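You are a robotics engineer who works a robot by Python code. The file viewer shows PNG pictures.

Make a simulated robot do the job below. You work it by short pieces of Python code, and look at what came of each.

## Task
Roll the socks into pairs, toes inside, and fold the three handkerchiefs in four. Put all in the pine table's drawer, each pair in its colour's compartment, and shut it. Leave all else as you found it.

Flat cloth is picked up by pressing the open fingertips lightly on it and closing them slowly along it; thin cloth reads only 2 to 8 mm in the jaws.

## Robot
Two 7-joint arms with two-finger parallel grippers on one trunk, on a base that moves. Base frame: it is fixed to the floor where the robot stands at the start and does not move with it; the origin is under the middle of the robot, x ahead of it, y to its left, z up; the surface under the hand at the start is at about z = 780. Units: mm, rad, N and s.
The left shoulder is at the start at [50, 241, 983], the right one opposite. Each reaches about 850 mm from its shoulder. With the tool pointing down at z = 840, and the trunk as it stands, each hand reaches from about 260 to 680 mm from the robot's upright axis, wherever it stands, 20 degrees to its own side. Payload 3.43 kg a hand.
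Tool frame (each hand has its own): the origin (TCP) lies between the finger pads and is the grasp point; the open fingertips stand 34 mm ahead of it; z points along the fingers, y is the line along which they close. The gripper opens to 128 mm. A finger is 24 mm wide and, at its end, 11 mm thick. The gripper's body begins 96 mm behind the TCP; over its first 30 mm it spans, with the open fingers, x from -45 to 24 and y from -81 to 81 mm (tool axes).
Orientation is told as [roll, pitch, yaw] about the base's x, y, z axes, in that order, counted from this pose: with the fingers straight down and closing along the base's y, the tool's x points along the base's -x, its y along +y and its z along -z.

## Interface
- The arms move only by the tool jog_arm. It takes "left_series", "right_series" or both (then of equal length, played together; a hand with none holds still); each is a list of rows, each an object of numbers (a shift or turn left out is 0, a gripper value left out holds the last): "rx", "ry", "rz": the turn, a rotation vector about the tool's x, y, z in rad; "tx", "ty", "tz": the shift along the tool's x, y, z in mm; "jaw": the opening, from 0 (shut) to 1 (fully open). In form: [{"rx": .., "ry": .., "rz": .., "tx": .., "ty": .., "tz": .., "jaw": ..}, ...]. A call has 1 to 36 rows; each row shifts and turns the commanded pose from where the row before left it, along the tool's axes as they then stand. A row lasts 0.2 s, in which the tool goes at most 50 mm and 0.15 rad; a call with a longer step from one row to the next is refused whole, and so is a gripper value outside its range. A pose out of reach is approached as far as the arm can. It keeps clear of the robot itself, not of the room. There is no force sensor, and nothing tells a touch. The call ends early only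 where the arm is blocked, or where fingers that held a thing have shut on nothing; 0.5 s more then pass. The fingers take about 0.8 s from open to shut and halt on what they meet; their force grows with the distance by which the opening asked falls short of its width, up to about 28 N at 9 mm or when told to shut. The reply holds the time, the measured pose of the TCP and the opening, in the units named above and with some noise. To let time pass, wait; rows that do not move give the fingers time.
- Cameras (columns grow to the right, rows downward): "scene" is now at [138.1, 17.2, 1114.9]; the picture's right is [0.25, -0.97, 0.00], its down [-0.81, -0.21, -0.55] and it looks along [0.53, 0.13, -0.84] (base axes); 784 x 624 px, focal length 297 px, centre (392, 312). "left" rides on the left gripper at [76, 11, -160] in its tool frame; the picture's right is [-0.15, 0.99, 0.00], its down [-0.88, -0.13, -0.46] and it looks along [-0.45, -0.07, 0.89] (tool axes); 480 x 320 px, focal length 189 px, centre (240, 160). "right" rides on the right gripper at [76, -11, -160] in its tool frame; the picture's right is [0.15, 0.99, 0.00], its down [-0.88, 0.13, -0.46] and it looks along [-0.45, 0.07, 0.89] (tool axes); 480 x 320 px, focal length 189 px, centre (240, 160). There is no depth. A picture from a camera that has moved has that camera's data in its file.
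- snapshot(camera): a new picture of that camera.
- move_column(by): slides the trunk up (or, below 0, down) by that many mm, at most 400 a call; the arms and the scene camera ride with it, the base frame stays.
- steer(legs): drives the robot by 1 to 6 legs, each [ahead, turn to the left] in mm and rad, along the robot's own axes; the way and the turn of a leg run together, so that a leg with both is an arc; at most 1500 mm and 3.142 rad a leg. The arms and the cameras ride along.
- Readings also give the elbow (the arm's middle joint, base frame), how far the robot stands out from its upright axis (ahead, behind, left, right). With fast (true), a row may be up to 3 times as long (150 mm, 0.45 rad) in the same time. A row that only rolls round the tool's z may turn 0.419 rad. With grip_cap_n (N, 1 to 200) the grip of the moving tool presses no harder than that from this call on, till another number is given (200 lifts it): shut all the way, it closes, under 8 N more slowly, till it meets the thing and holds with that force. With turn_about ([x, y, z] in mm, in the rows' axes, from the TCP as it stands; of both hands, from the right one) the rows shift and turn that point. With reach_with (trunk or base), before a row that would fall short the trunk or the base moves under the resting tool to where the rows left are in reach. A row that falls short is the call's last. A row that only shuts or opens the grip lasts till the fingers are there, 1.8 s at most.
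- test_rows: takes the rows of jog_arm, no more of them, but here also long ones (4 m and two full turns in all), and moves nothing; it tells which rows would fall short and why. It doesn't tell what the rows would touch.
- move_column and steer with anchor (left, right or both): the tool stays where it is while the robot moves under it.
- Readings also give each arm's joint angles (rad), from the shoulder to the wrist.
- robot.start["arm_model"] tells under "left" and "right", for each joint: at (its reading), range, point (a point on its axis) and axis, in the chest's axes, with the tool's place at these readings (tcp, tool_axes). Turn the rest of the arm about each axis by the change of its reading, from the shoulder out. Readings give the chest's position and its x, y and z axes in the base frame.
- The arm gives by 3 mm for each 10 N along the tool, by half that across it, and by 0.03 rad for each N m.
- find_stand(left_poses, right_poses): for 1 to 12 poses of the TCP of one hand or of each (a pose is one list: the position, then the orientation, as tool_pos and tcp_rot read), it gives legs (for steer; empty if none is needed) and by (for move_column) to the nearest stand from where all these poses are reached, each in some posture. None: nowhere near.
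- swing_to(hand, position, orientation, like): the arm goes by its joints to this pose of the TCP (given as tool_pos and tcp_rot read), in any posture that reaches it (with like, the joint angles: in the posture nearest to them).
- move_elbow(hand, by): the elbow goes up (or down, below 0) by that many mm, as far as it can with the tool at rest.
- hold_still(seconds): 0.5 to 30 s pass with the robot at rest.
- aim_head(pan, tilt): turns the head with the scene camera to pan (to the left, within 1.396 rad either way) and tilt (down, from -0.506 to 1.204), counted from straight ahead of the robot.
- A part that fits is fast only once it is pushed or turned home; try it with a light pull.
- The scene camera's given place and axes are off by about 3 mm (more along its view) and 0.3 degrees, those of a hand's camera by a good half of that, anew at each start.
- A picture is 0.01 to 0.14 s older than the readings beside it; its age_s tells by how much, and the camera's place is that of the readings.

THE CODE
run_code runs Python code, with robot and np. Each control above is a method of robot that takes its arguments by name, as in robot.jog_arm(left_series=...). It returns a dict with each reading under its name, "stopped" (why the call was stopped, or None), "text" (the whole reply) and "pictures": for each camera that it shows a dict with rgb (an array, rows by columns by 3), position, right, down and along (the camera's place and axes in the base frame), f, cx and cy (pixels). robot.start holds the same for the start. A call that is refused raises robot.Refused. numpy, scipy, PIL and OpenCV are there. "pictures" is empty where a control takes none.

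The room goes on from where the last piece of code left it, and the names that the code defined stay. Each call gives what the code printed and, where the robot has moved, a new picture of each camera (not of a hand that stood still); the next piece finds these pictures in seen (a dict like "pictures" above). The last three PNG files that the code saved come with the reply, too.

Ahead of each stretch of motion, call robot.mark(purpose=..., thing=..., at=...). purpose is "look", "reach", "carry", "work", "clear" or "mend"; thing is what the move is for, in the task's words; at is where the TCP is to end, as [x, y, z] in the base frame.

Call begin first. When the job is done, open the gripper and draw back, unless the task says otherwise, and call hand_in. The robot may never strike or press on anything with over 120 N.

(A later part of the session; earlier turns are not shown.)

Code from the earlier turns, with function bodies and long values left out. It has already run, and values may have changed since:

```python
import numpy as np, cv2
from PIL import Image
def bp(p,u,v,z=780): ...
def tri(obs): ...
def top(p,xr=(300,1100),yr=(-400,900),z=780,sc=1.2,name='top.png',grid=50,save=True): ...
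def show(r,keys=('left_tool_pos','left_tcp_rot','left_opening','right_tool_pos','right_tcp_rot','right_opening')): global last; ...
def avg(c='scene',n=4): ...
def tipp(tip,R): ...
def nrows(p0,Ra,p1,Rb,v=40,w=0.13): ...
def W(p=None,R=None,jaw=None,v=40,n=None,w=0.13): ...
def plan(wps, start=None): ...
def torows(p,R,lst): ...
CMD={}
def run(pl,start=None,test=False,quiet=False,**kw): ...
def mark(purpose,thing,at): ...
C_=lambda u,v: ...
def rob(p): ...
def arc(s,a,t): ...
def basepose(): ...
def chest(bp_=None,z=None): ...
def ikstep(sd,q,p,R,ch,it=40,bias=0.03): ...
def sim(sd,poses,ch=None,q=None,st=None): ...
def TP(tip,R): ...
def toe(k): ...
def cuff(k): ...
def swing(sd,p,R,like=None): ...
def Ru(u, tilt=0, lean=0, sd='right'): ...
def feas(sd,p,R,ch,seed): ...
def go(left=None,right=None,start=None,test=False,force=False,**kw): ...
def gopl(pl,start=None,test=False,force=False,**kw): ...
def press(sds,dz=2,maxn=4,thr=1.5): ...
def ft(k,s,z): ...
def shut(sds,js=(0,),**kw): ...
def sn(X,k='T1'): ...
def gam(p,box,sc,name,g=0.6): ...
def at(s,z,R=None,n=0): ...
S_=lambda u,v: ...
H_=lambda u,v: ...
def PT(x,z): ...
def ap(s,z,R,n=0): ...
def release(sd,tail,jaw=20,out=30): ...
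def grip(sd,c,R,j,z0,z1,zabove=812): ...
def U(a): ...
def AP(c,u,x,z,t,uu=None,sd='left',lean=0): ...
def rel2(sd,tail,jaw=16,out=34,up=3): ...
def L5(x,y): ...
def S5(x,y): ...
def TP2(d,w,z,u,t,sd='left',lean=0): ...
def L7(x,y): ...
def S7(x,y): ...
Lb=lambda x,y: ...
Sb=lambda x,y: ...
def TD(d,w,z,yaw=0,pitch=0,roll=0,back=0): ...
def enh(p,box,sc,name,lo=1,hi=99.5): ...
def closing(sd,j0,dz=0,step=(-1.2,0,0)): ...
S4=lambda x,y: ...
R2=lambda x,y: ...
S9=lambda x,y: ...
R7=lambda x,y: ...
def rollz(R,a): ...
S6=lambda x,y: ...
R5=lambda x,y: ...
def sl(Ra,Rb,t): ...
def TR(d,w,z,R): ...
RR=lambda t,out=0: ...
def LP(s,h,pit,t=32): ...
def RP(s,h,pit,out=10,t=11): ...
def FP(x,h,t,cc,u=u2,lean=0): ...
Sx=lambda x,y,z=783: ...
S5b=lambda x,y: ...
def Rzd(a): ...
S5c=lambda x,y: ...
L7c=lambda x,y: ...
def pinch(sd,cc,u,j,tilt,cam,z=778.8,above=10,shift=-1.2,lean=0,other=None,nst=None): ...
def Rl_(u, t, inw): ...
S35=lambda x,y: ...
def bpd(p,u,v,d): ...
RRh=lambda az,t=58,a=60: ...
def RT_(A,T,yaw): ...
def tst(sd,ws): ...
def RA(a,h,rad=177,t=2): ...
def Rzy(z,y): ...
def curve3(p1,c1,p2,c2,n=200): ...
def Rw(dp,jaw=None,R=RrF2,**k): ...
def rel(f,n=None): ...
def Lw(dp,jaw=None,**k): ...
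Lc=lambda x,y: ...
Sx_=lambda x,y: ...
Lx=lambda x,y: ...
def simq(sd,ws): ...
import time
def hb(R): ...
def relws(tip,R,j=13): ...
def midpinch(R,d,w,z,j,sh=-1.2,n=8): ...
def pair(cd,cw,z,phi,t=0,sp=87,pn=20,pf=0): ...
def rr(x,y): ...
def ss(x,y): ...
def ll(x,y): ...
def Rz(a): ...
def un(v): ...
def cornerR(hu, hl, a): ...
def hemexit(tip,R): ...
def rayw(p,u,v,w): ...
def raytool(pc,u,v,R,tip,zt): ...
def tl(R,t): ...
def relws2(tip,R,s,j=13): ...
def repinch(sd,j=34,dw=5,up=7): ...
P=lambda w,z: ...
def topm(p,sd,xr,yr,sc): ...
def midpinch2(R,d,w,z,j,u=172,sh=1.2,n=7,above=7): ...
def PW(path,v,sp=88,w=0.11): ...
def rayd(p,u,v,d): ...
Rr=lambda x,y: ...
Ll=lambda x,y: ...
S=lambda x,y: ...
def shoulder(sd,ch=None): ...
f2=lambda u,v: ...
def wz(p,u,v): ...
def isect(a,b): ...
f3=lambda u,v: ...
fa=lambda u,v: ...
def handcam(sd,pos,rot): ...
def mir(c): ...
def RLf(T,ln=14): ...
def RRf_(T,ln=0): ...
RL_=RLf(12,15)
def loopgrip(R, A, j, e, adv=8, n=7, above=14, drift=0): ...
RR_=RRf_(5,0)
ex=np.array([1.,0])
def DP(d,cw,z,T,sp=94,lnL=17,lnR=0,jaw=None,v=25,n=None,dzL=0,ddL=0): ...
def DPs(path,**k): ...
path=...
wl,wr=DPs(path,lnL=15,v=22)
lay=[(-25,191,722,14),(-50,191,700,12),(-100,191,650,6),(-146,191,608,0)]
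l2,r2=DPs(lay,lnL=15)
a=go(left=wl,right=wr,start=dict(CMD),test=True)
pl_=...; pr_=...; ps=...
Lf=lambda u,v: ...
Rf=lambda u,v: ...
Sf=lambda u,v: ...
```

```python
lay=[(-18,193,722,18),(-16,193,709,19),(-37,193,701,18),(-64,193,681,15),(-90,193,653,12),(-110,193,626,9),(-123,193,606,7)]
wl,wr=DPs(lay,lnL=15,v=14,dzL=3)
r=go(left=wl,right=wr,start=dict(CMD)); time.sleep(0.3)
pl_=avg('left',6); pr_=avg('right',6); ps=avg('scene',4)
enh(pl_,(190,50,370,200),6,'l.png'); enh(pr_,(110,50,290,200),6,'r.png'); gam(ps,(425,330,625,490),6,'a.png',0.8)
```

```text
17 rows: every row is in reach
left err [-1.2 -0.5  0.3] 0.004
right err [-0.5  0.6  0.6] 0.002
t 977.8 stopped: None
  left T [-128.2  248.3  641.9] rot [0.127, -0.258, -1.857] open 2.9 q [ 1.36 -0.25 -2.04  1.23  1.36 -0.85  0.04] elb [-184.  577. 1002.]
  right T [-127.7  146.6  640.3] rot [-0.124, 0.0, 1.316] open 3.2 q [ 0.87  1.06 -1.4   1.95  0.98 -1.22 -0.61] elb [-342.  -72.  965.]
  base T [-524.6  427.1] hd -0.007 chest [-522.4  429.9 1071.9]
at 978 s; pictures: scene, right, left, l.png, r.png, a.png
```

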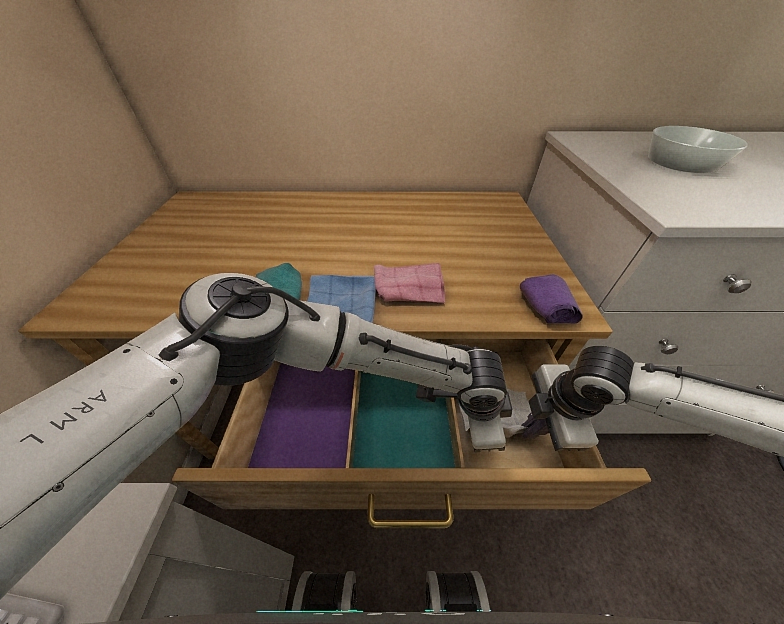

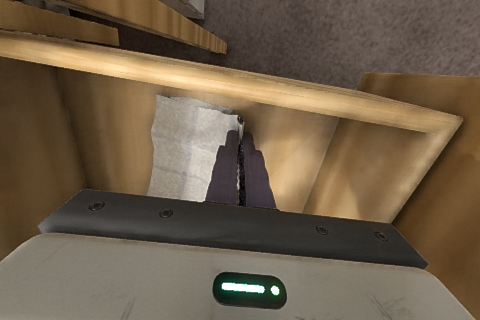

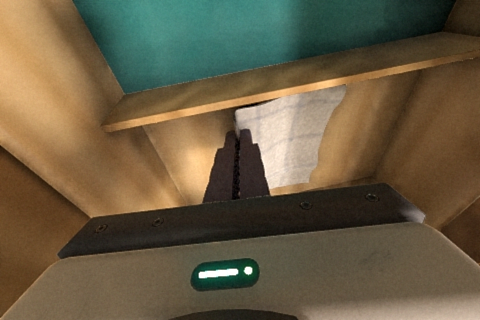

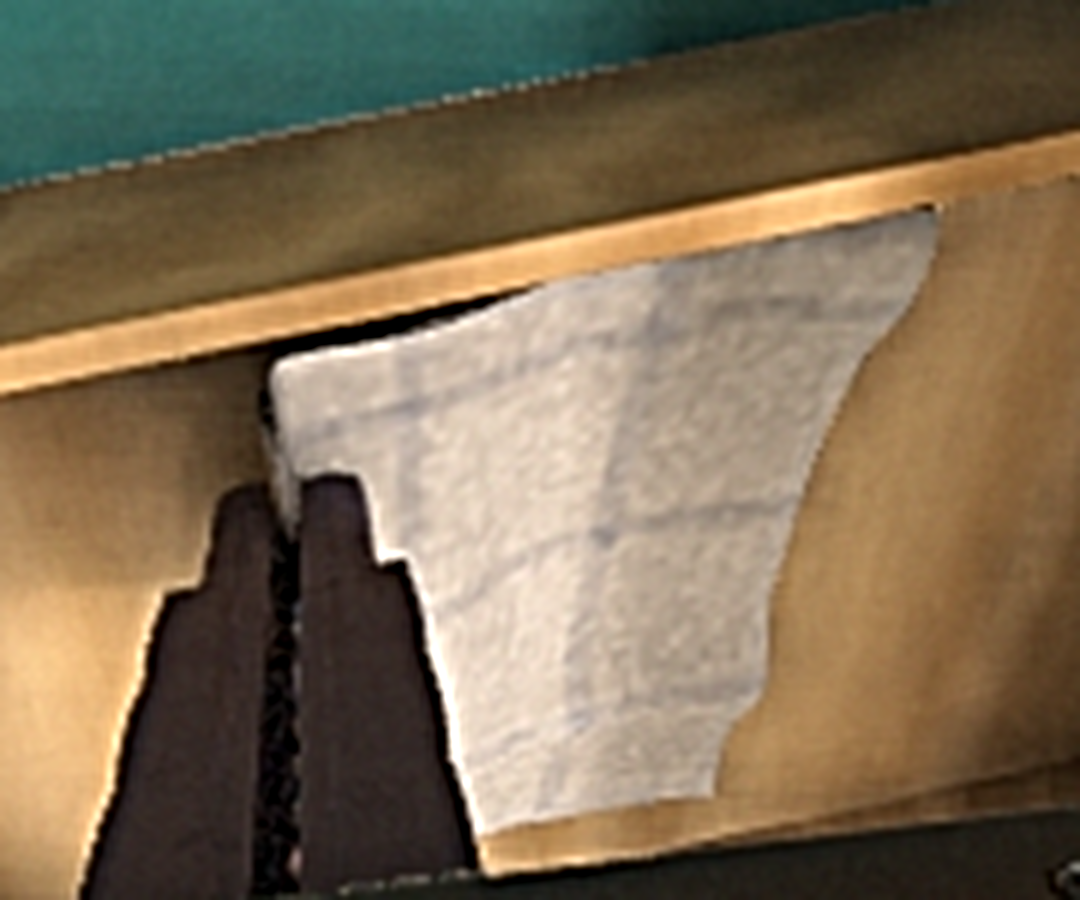

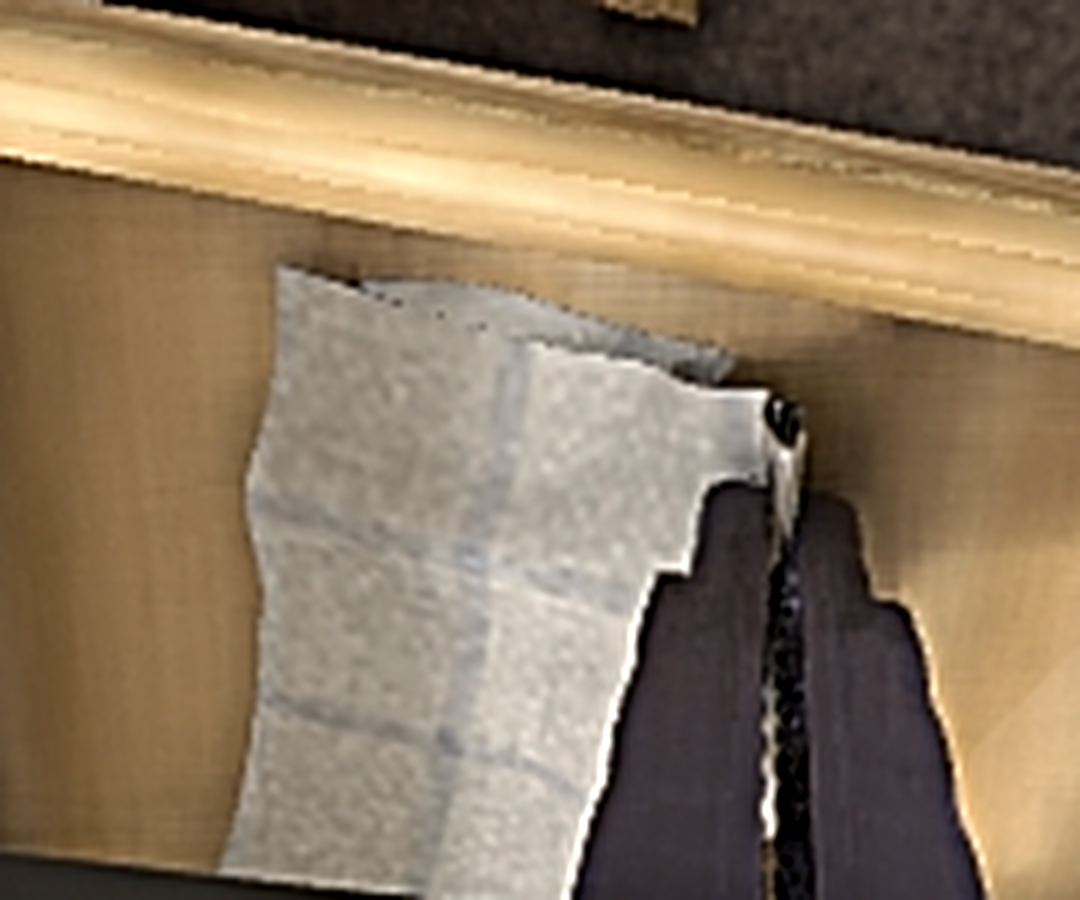

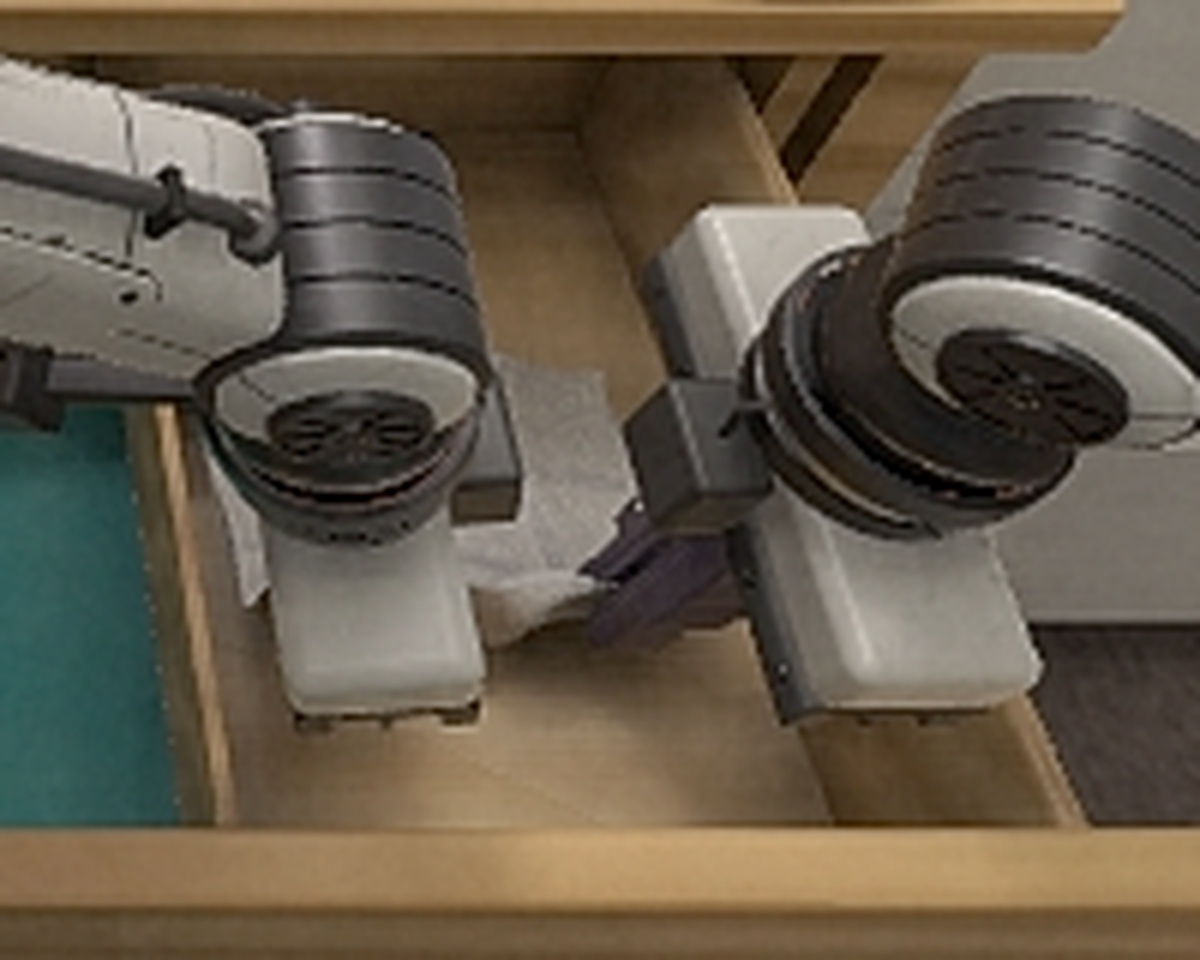

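```python
rel=[(-125,193,605,6,dict(jaw=14,n=1)),(-130,193,605,3,dict(jaw=24,n=1)),(-139,193,605,-1,dict(jaw=32,n=1)),(-149,193,606,-5,dict(jaw=36,n=1)),(-157,193,609,-8,dict(jaw=36,n=1)),(-160,193,626,-8,dict(jaw=38,n=1)),(-150,196,685,-4,dict(jaw=44,v=35))]
wl,wr=DPs(rel,lnL=15,v=14,dzL=3)
nx=[(-95,250,800,4,dict(jaw=52,v=45)),(0,340,845,8,dict(jaw=56,v=45,sp=88,lnL=13)),(88,383,830,8,dict(jaw=56,v=30,sp=86,lnL=11,lnR=5))]
l2,r2=DPs(nx,lnL=15)
mark('clear','white handkerchief',wr[-1]['p'])
r=go(left=wl,right=wr,start=dict(CMD))
pl_=avg('left',6); pr_=avg('right',6)
a=top(pr_,(-200,40),(60,320),597,2.6,save=False); b=top(pl_,(-200,40),(60,320),597,2.6,save=False)
Image.fromarray(np.hstack([a,b])).save('t.png'); enh(pl_,(190,50,370,200),6,'l.png'); enh(pr_,(110,50,290,200),6,'r.png')
```

```text
9 rows: every row is in reach
left err [-1.2 -0.  -0.4] 0.003
right err [ 0.1 -0.3  0.2] 0.004
t 980.1 stopped: None
  left T [-148.9  251.8  720.4] rot [-0.073, -0.262, -1.806] open 43.7 q [ 1.46 -0.17 -1.87  1.31  1.64 -1.02 -0.09] elb [-172.  598. 1036.]
  right T [-147.5  148.7  719.1] rot [0.073, -0.002, 1.316] open 44.0 q [ 1.02  1.06 -1.31  1.99  1.3  -1.52 -0.67] elb [-330.  -74.  991.]
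  base T [-524.7  427.1] hd -0.007 chest [-522.3  429.8 1074.5]
at 980 s; pictures: scene, right, left, t.png, l.png, r.png
```

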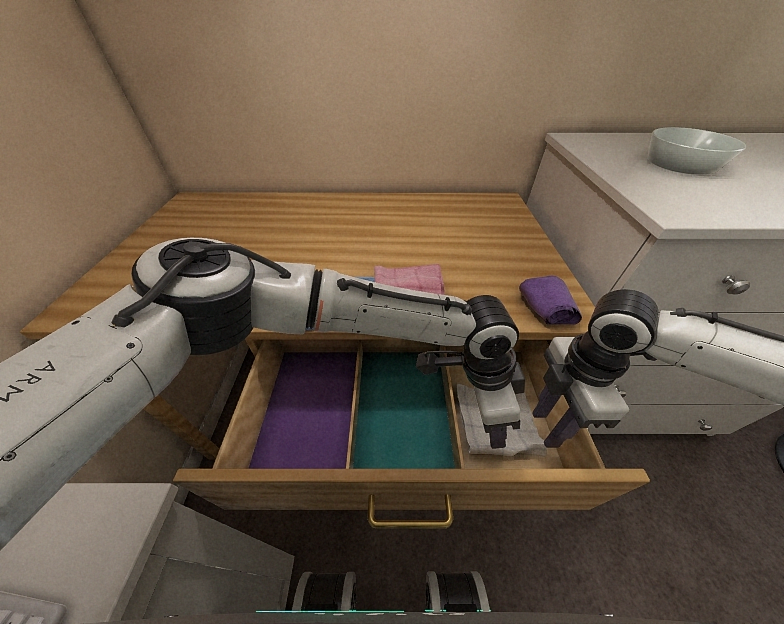

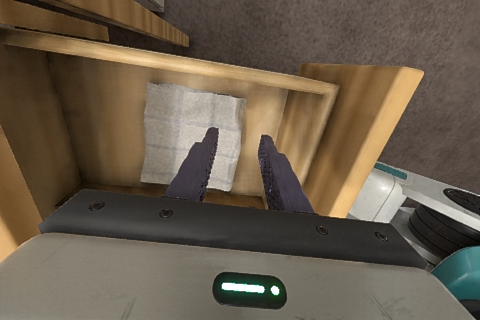

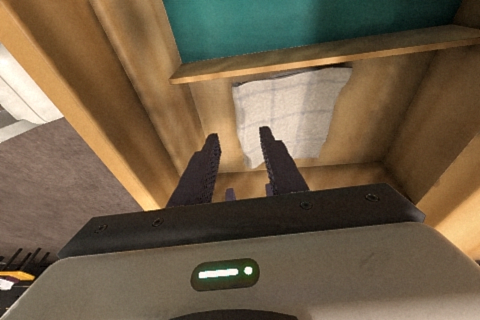

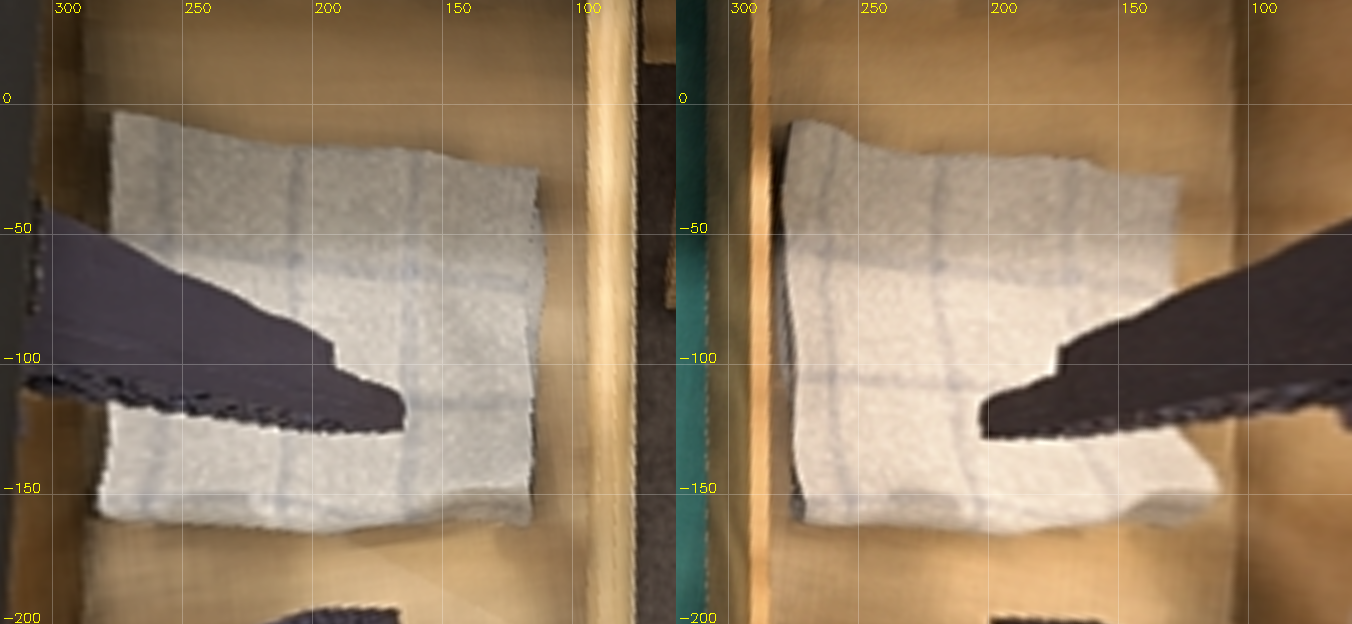

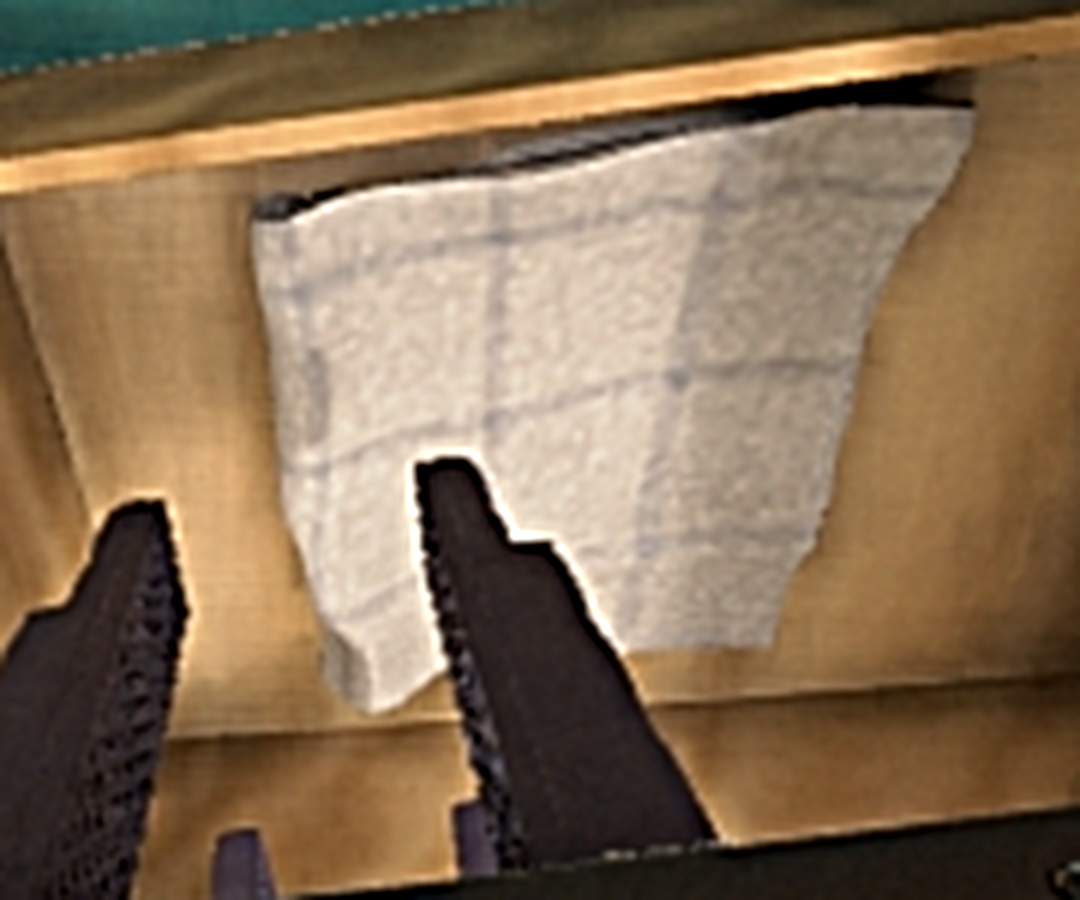

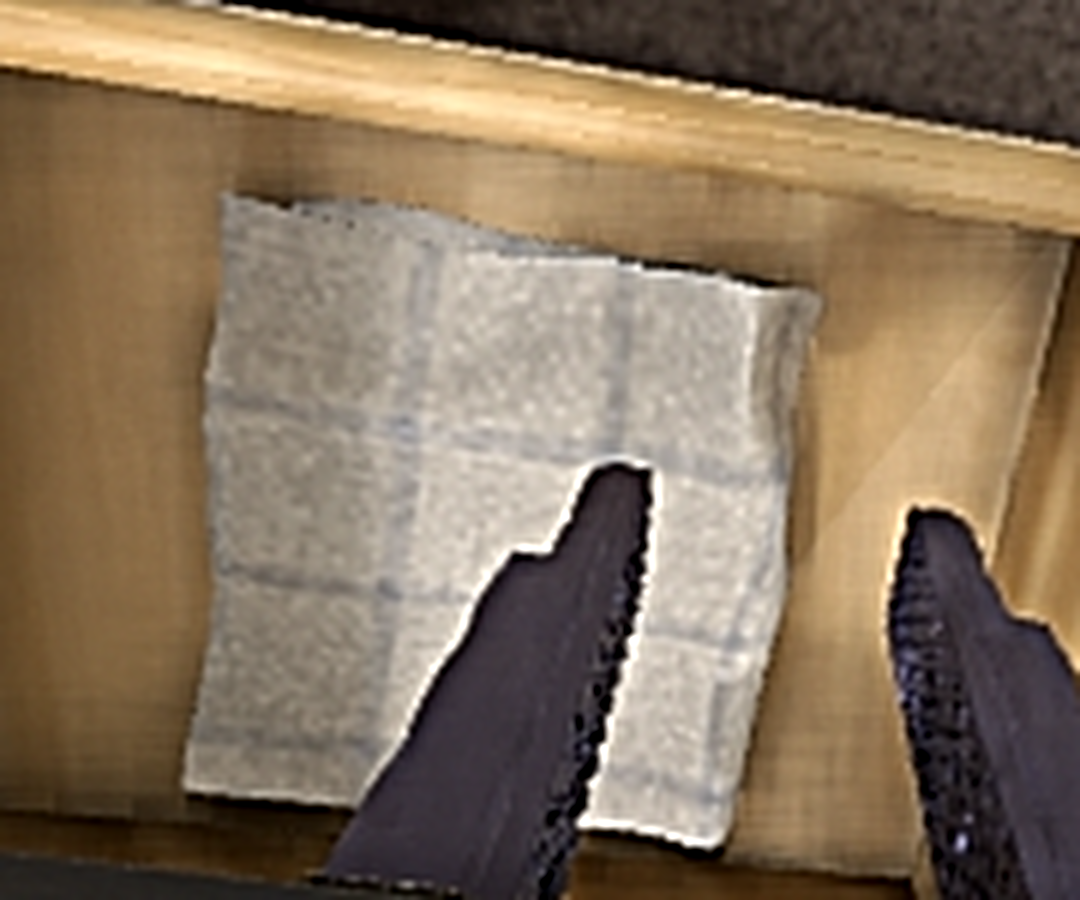

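```python
Lf=lambda u,v:(190+(u+0.5)/6-0.5,50+(v+0.5)/6-0.5)
Rf=lambda u,v:(110+(u+0.5)/6-0.5,50+(v+0.5)/6-0.5)
for nm,a,b in (('far right',(772,645),(223,195)),('far left',(972,108),(187,788)),('cross',(678,378),(388,590)),('ridge right',(372,712),(755,288)),('nose left',(255,220),(718,848))):
    X,e=tri([(pl_,*Lf(*a)),(pr_,*Rf(*b))]); print(nm,X.round(1),e)
mark('reach','pink handkerchief',r2[-1]['p'])
r=go(left=l2,right=r2,start=dict(CMD))
pl_=avg('left',8); pr_=avg('right',8)
enh(pl_,(190,60,340,200),7,'l.png'); enh(pr_,(140,60,290,200),7,'r.png')
```

```text
far right [-21.8 115.3 585.1] [array([0.5, 0.1]), array([0.8, 0. ])]
far left [ -5.5 275.3 597. ] [array([ 1.4, -0. ]), array([ 1. , -0.2])]
cross [-58.2 212.4 584.9] [array([ 0.7, -0. ]), array([ 0.6, -0. ])]
ridge right [-146.8  116.3  602. ] [array([ 0.8, -0.1]), array([1. , 0.2])]
nose left [-157.4  275.   607. ] [array([ 0.9, -0.1]), array([0.7, 0.1])]
12 rows: every row is in reach
left err [-1.4  0.1 -1.1] 0.005
right err [-0.1 -0.   0.9] 0.005
t 983.0 stopped: None
  left T [ 82.  432.6 862. ] rot [0.138, -0.19, -1.85] open 55.8 q [ 1.67  0.13 -1.71  0.98  1.75 -1.29 -0.74] elb [-162.  689. 1102.]
  right T [ 83.2 337.  864.4] rot [-0.136, -0.087, 1.323] open 56.1 q [ 1.44  0.27 -1.23  1.1   1.28 -1.62 -0.8 ] elb [-171.  123. 1039.]
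  base T [-524.7  427.1] hd -0.007 chest [-522.6  429.8 1073.6]
at 983 s; pictures: scene, right, left, l.png, r.png
```

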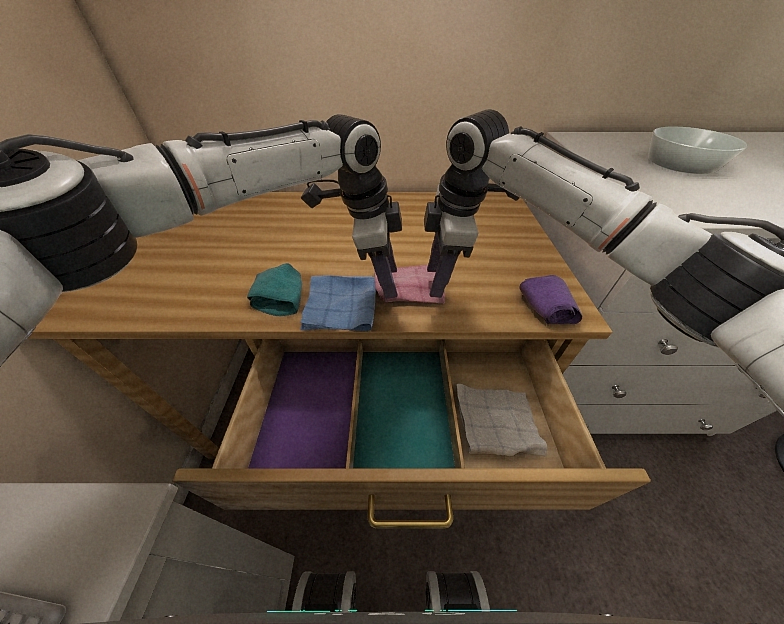

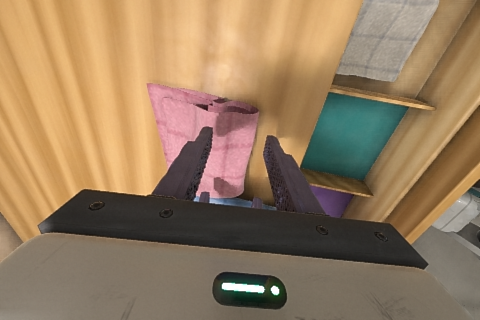

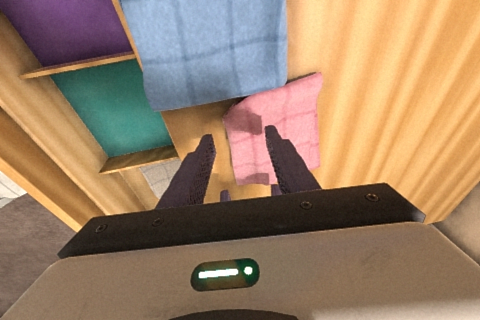

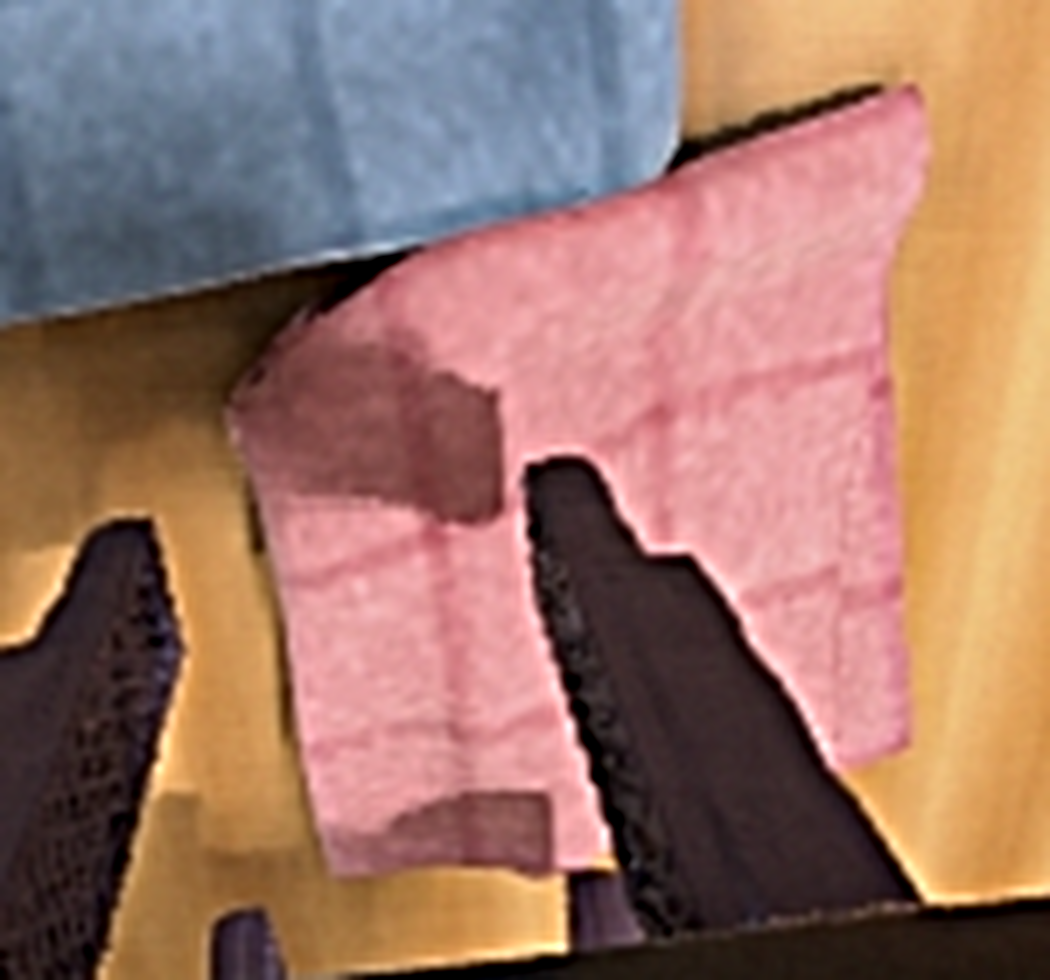

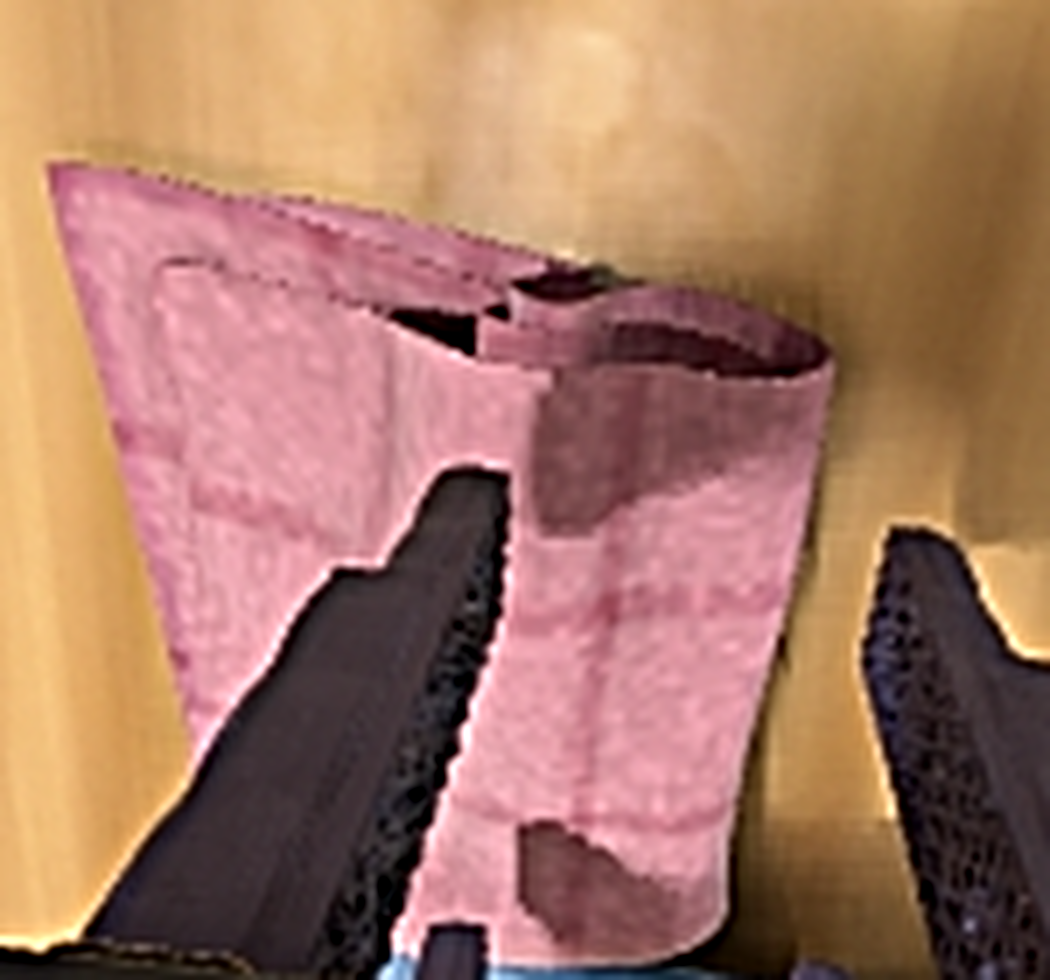

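```python
Lf=lambda u,v:(190+(u+0.5)/7-0.5,60+(v+0.5)/7-0.5)
Rf=lambda u,v:(140+(u+0.5)/7-0.5,60+(v+0.5)/7-0.5)
for nm,a,b in (('lip right end',(335,875),(832,368)),('lip x l1',(310,750),(785,603)),('lip x l2',(283,592),(738,822)),('lip left',(228,410),(725,925)),('x l2',(440,535),(585,812)),('x l1',(457,730),(612,607)),('lower far right',(910,745),(48,162)),('top far right',(835,765),(165,268)),('l1 end top',(838,568),(190,495))):
    X,e=tri([(pl_,*Lf(*a)),(pr_,*Rf(*b))]); print(nm,X.round(1),e)
ps=avg('scene',6); gam(ps,(360,250,460,315),12,'a.png',0.9)
print(bp(pl_,*Lf(910,90),790).round(1),bp(pl_,*Lf(660,415),790).round(1),bp(pl_,*Lf(400,262),795).round(1))
```

```text
lip right end [ 74.7 318.4 783.4] [array([-0.5,  0.1]), array([-0.6, -0.1])]
lip x l1 [ 74.8 362.8 790.4] [array([-0.6,  0.1]), array([-0.7, -0.1])]
lip x l2 [ 75.5 408.7 800.4] [array([-0.9,  0.2]), array([-0.8, -0.2])]
lip left [ 73.3 442.4 793.5] [array([-0.5,  0.1]), array([-0.4, -0.1])]
x l2 [106.2 414.  800.8] [array([-0.3,  0. ]), array([-0.3, -0. ])]
x l1 [105.8 366.6 798.6] [array([-0., -0.]), array([-0., -0.])]
lower far right [223.2 310.3 774.5] [array([1. , 0.1]), array([1.4, 0.1])]
top far right [196.  322.1 787.1] [array([0.5, 0. ]), array([0.6, 0. ])]
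l1 end top [197.6 371.  778.2] [array([1.2, 0.1]), array([ 1.2, -0. ])]
[193.5 472.  790. ] [151.5 423.  790. ] [106.1 462.3 795. ]
at 983 s; pictures: a.png
```

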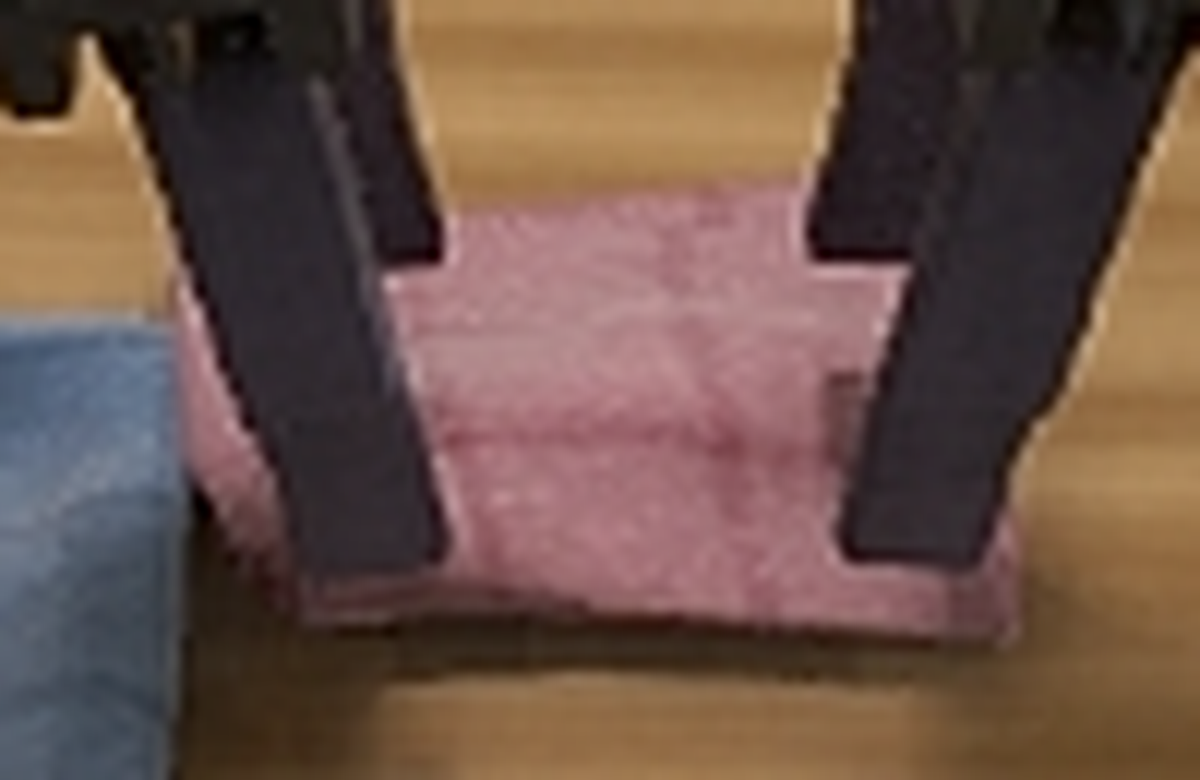

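```python
def loopgrip2(R,A,j,e,adv=6,n=6,slant=(18,18),drift=0):
    y=R[:,1]*np.sign(R[:2,1]@e); e3=np.r_[e,0]; A=np.array(A,float); s3=np.array([-e[1],e[0],0])
    C=lambda jj,f: A+e3*adv*f+y*max(jj,3)/2+s3*drift*f
    js=list(np.linspace(j,0,n+1))
    ws=[W(*TR(*(C(j,0)-e3*slant[0]+[0,0,slant[1]+6]),R),jaw=j,v=12),W(*TR(*(C(j,0)-e3*slant[0]+[0,0,slant[1]-2]),R),jaw=j,v=8),W(*TR(*C(j,0),R),jaw=j,v=6),W(*TR(*(C(j,0)+e3*1.3),R),jaw=js[1],n=1)]
    for i in range(1,n+1): ws.append(W(*TR(*C(js[i],i/n),R),jaw=js[min(i+1,n)],n=1))
    ws.append(W(*TR(*(C(0,1)+[0,0,1.3]),R),jaw=0,n=1))
    return ws
wl=loopgrip2(RLf(3,11),(70,425,785.0),40,ex,adv=9,slant=(15,17)); wr=loopgrip2(RRf_(3,5),(70,343,783.0),40,ex,adv=9,slant=(17,16))
mark('reach','pink handkerchief',wl[2]['p'])
r=go(left=wl,right=wr,start=dict(CMD))
pl_=avg('left',6); pr_=avg('right',6); ps=avg('scene',4)
enh(pl_,(190,60,350,200),7,'l.png'); enh(pr_,(130,60,290,200),7,'r.png'); gam(ps,(360,250,460,315),12,'a.png',0.9)
```

```text
16 rows: every row is in reach
left err [-0.5  0.4  0.9] 0.003
right err [0.5 0.4 0.4] 0.004
t 986.6 stopped: None
  left T [ 78.3 431.9 820.6] rot [0.056, -0.192, -1.836] open 8.3 q [ 1.6   0.08 -1.73  0.86  1.8  -1.3  -0.81] elb [-160.  673. 1079.]
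  right T [ 79.3 340.4 818.6] rot [-0.056, -0.089, 1.318] open 2.0 q [ 1.39  0.22 -1.26  0.99  1.31 -1.59 -0.85] elb [-171.  137. 1023.]
  base T [-524.6  427.1] hd -0.007 chest [-522.6  429.8 1072. ]
at 987 s; pictures: scene, right, left, l.png, r.png, a.png
```

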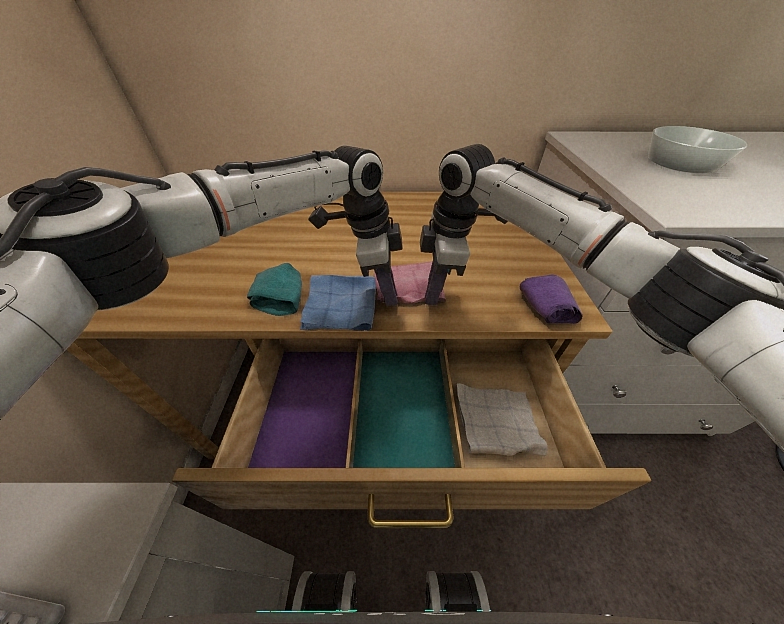

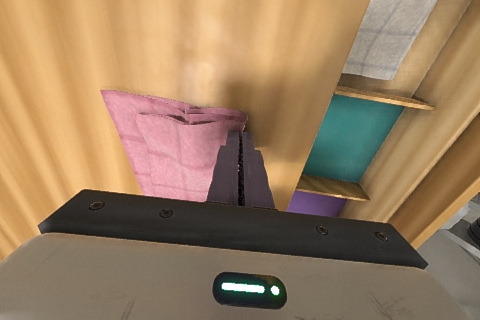

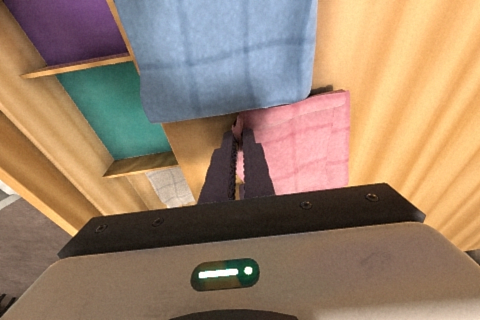

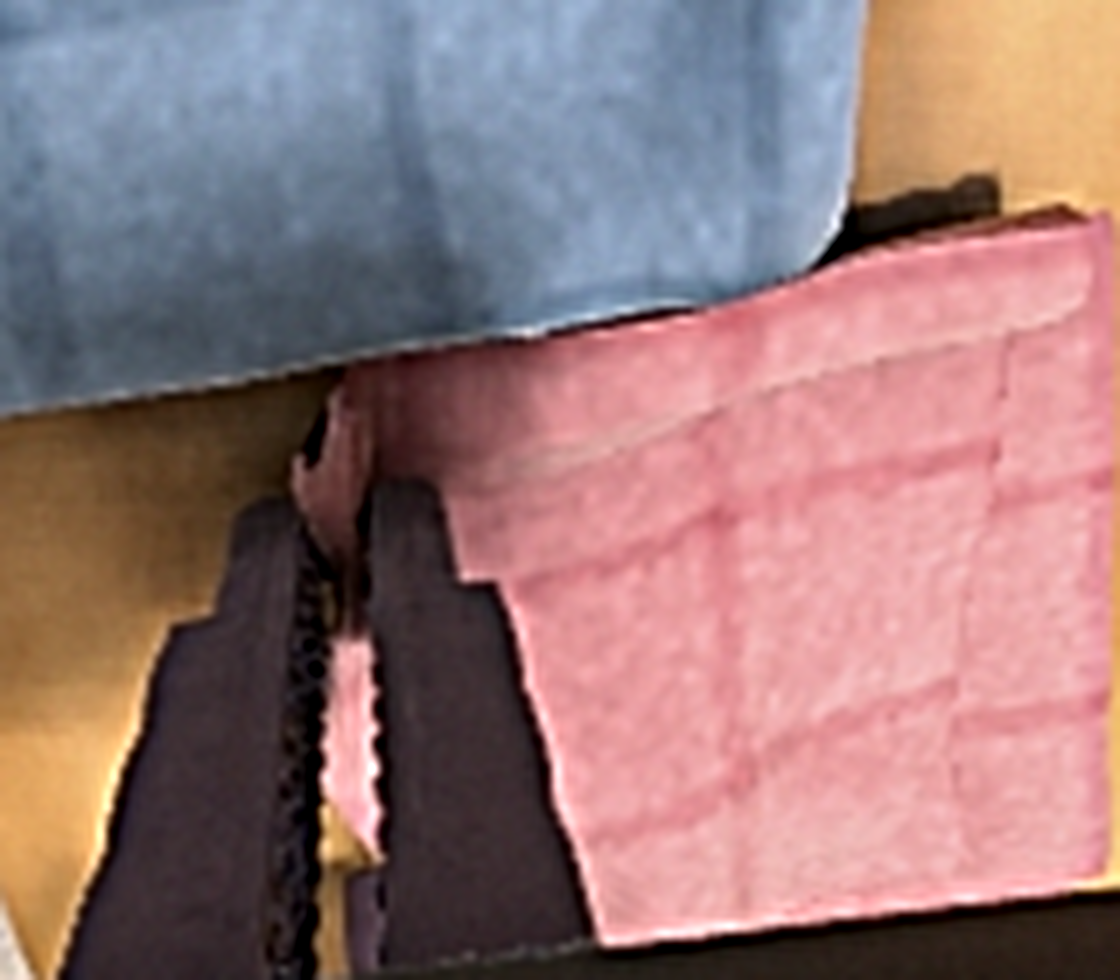

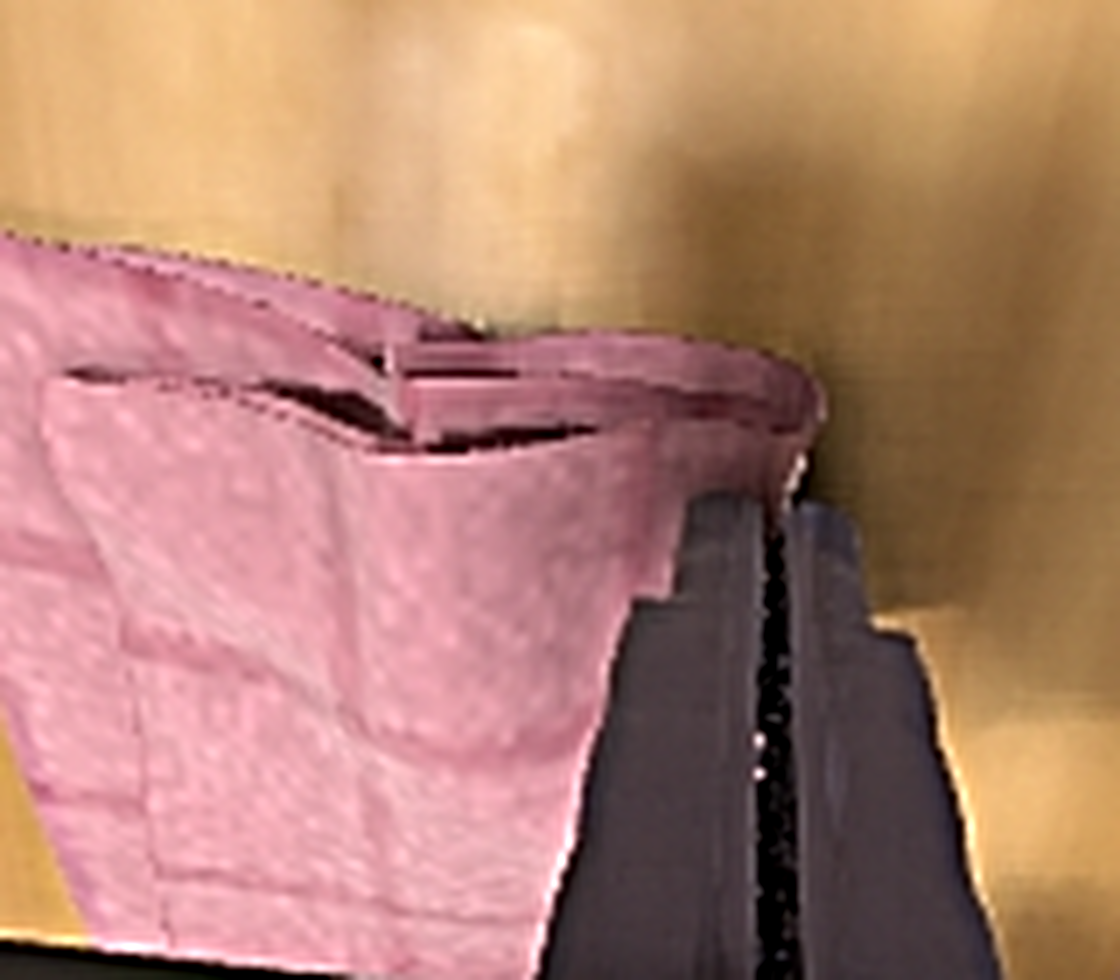

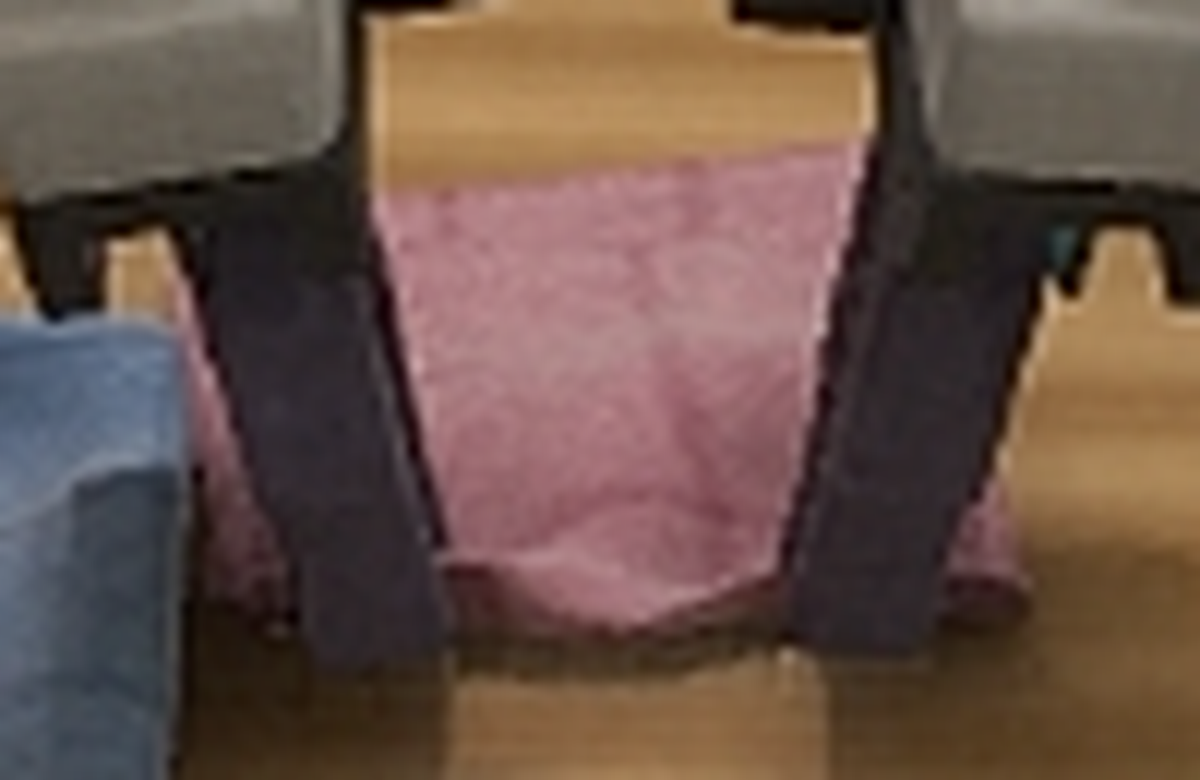

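```python
pl_=avg('left',12); pr_=avg('right',12); ps=avg('scene',10)
gam(pr_,(175,95,265,150),14,'r.png',0.6); gam(pl_,(215,95,295,185),12,'l.png',0.7); gam(ps,(370,280,455,312),16,'a.png',0.6)
print(last['left_opening'],last['right_opening'])
```

```text
8.3 2.0
at 987 s; pictures: r.png, l.png, a.png
```

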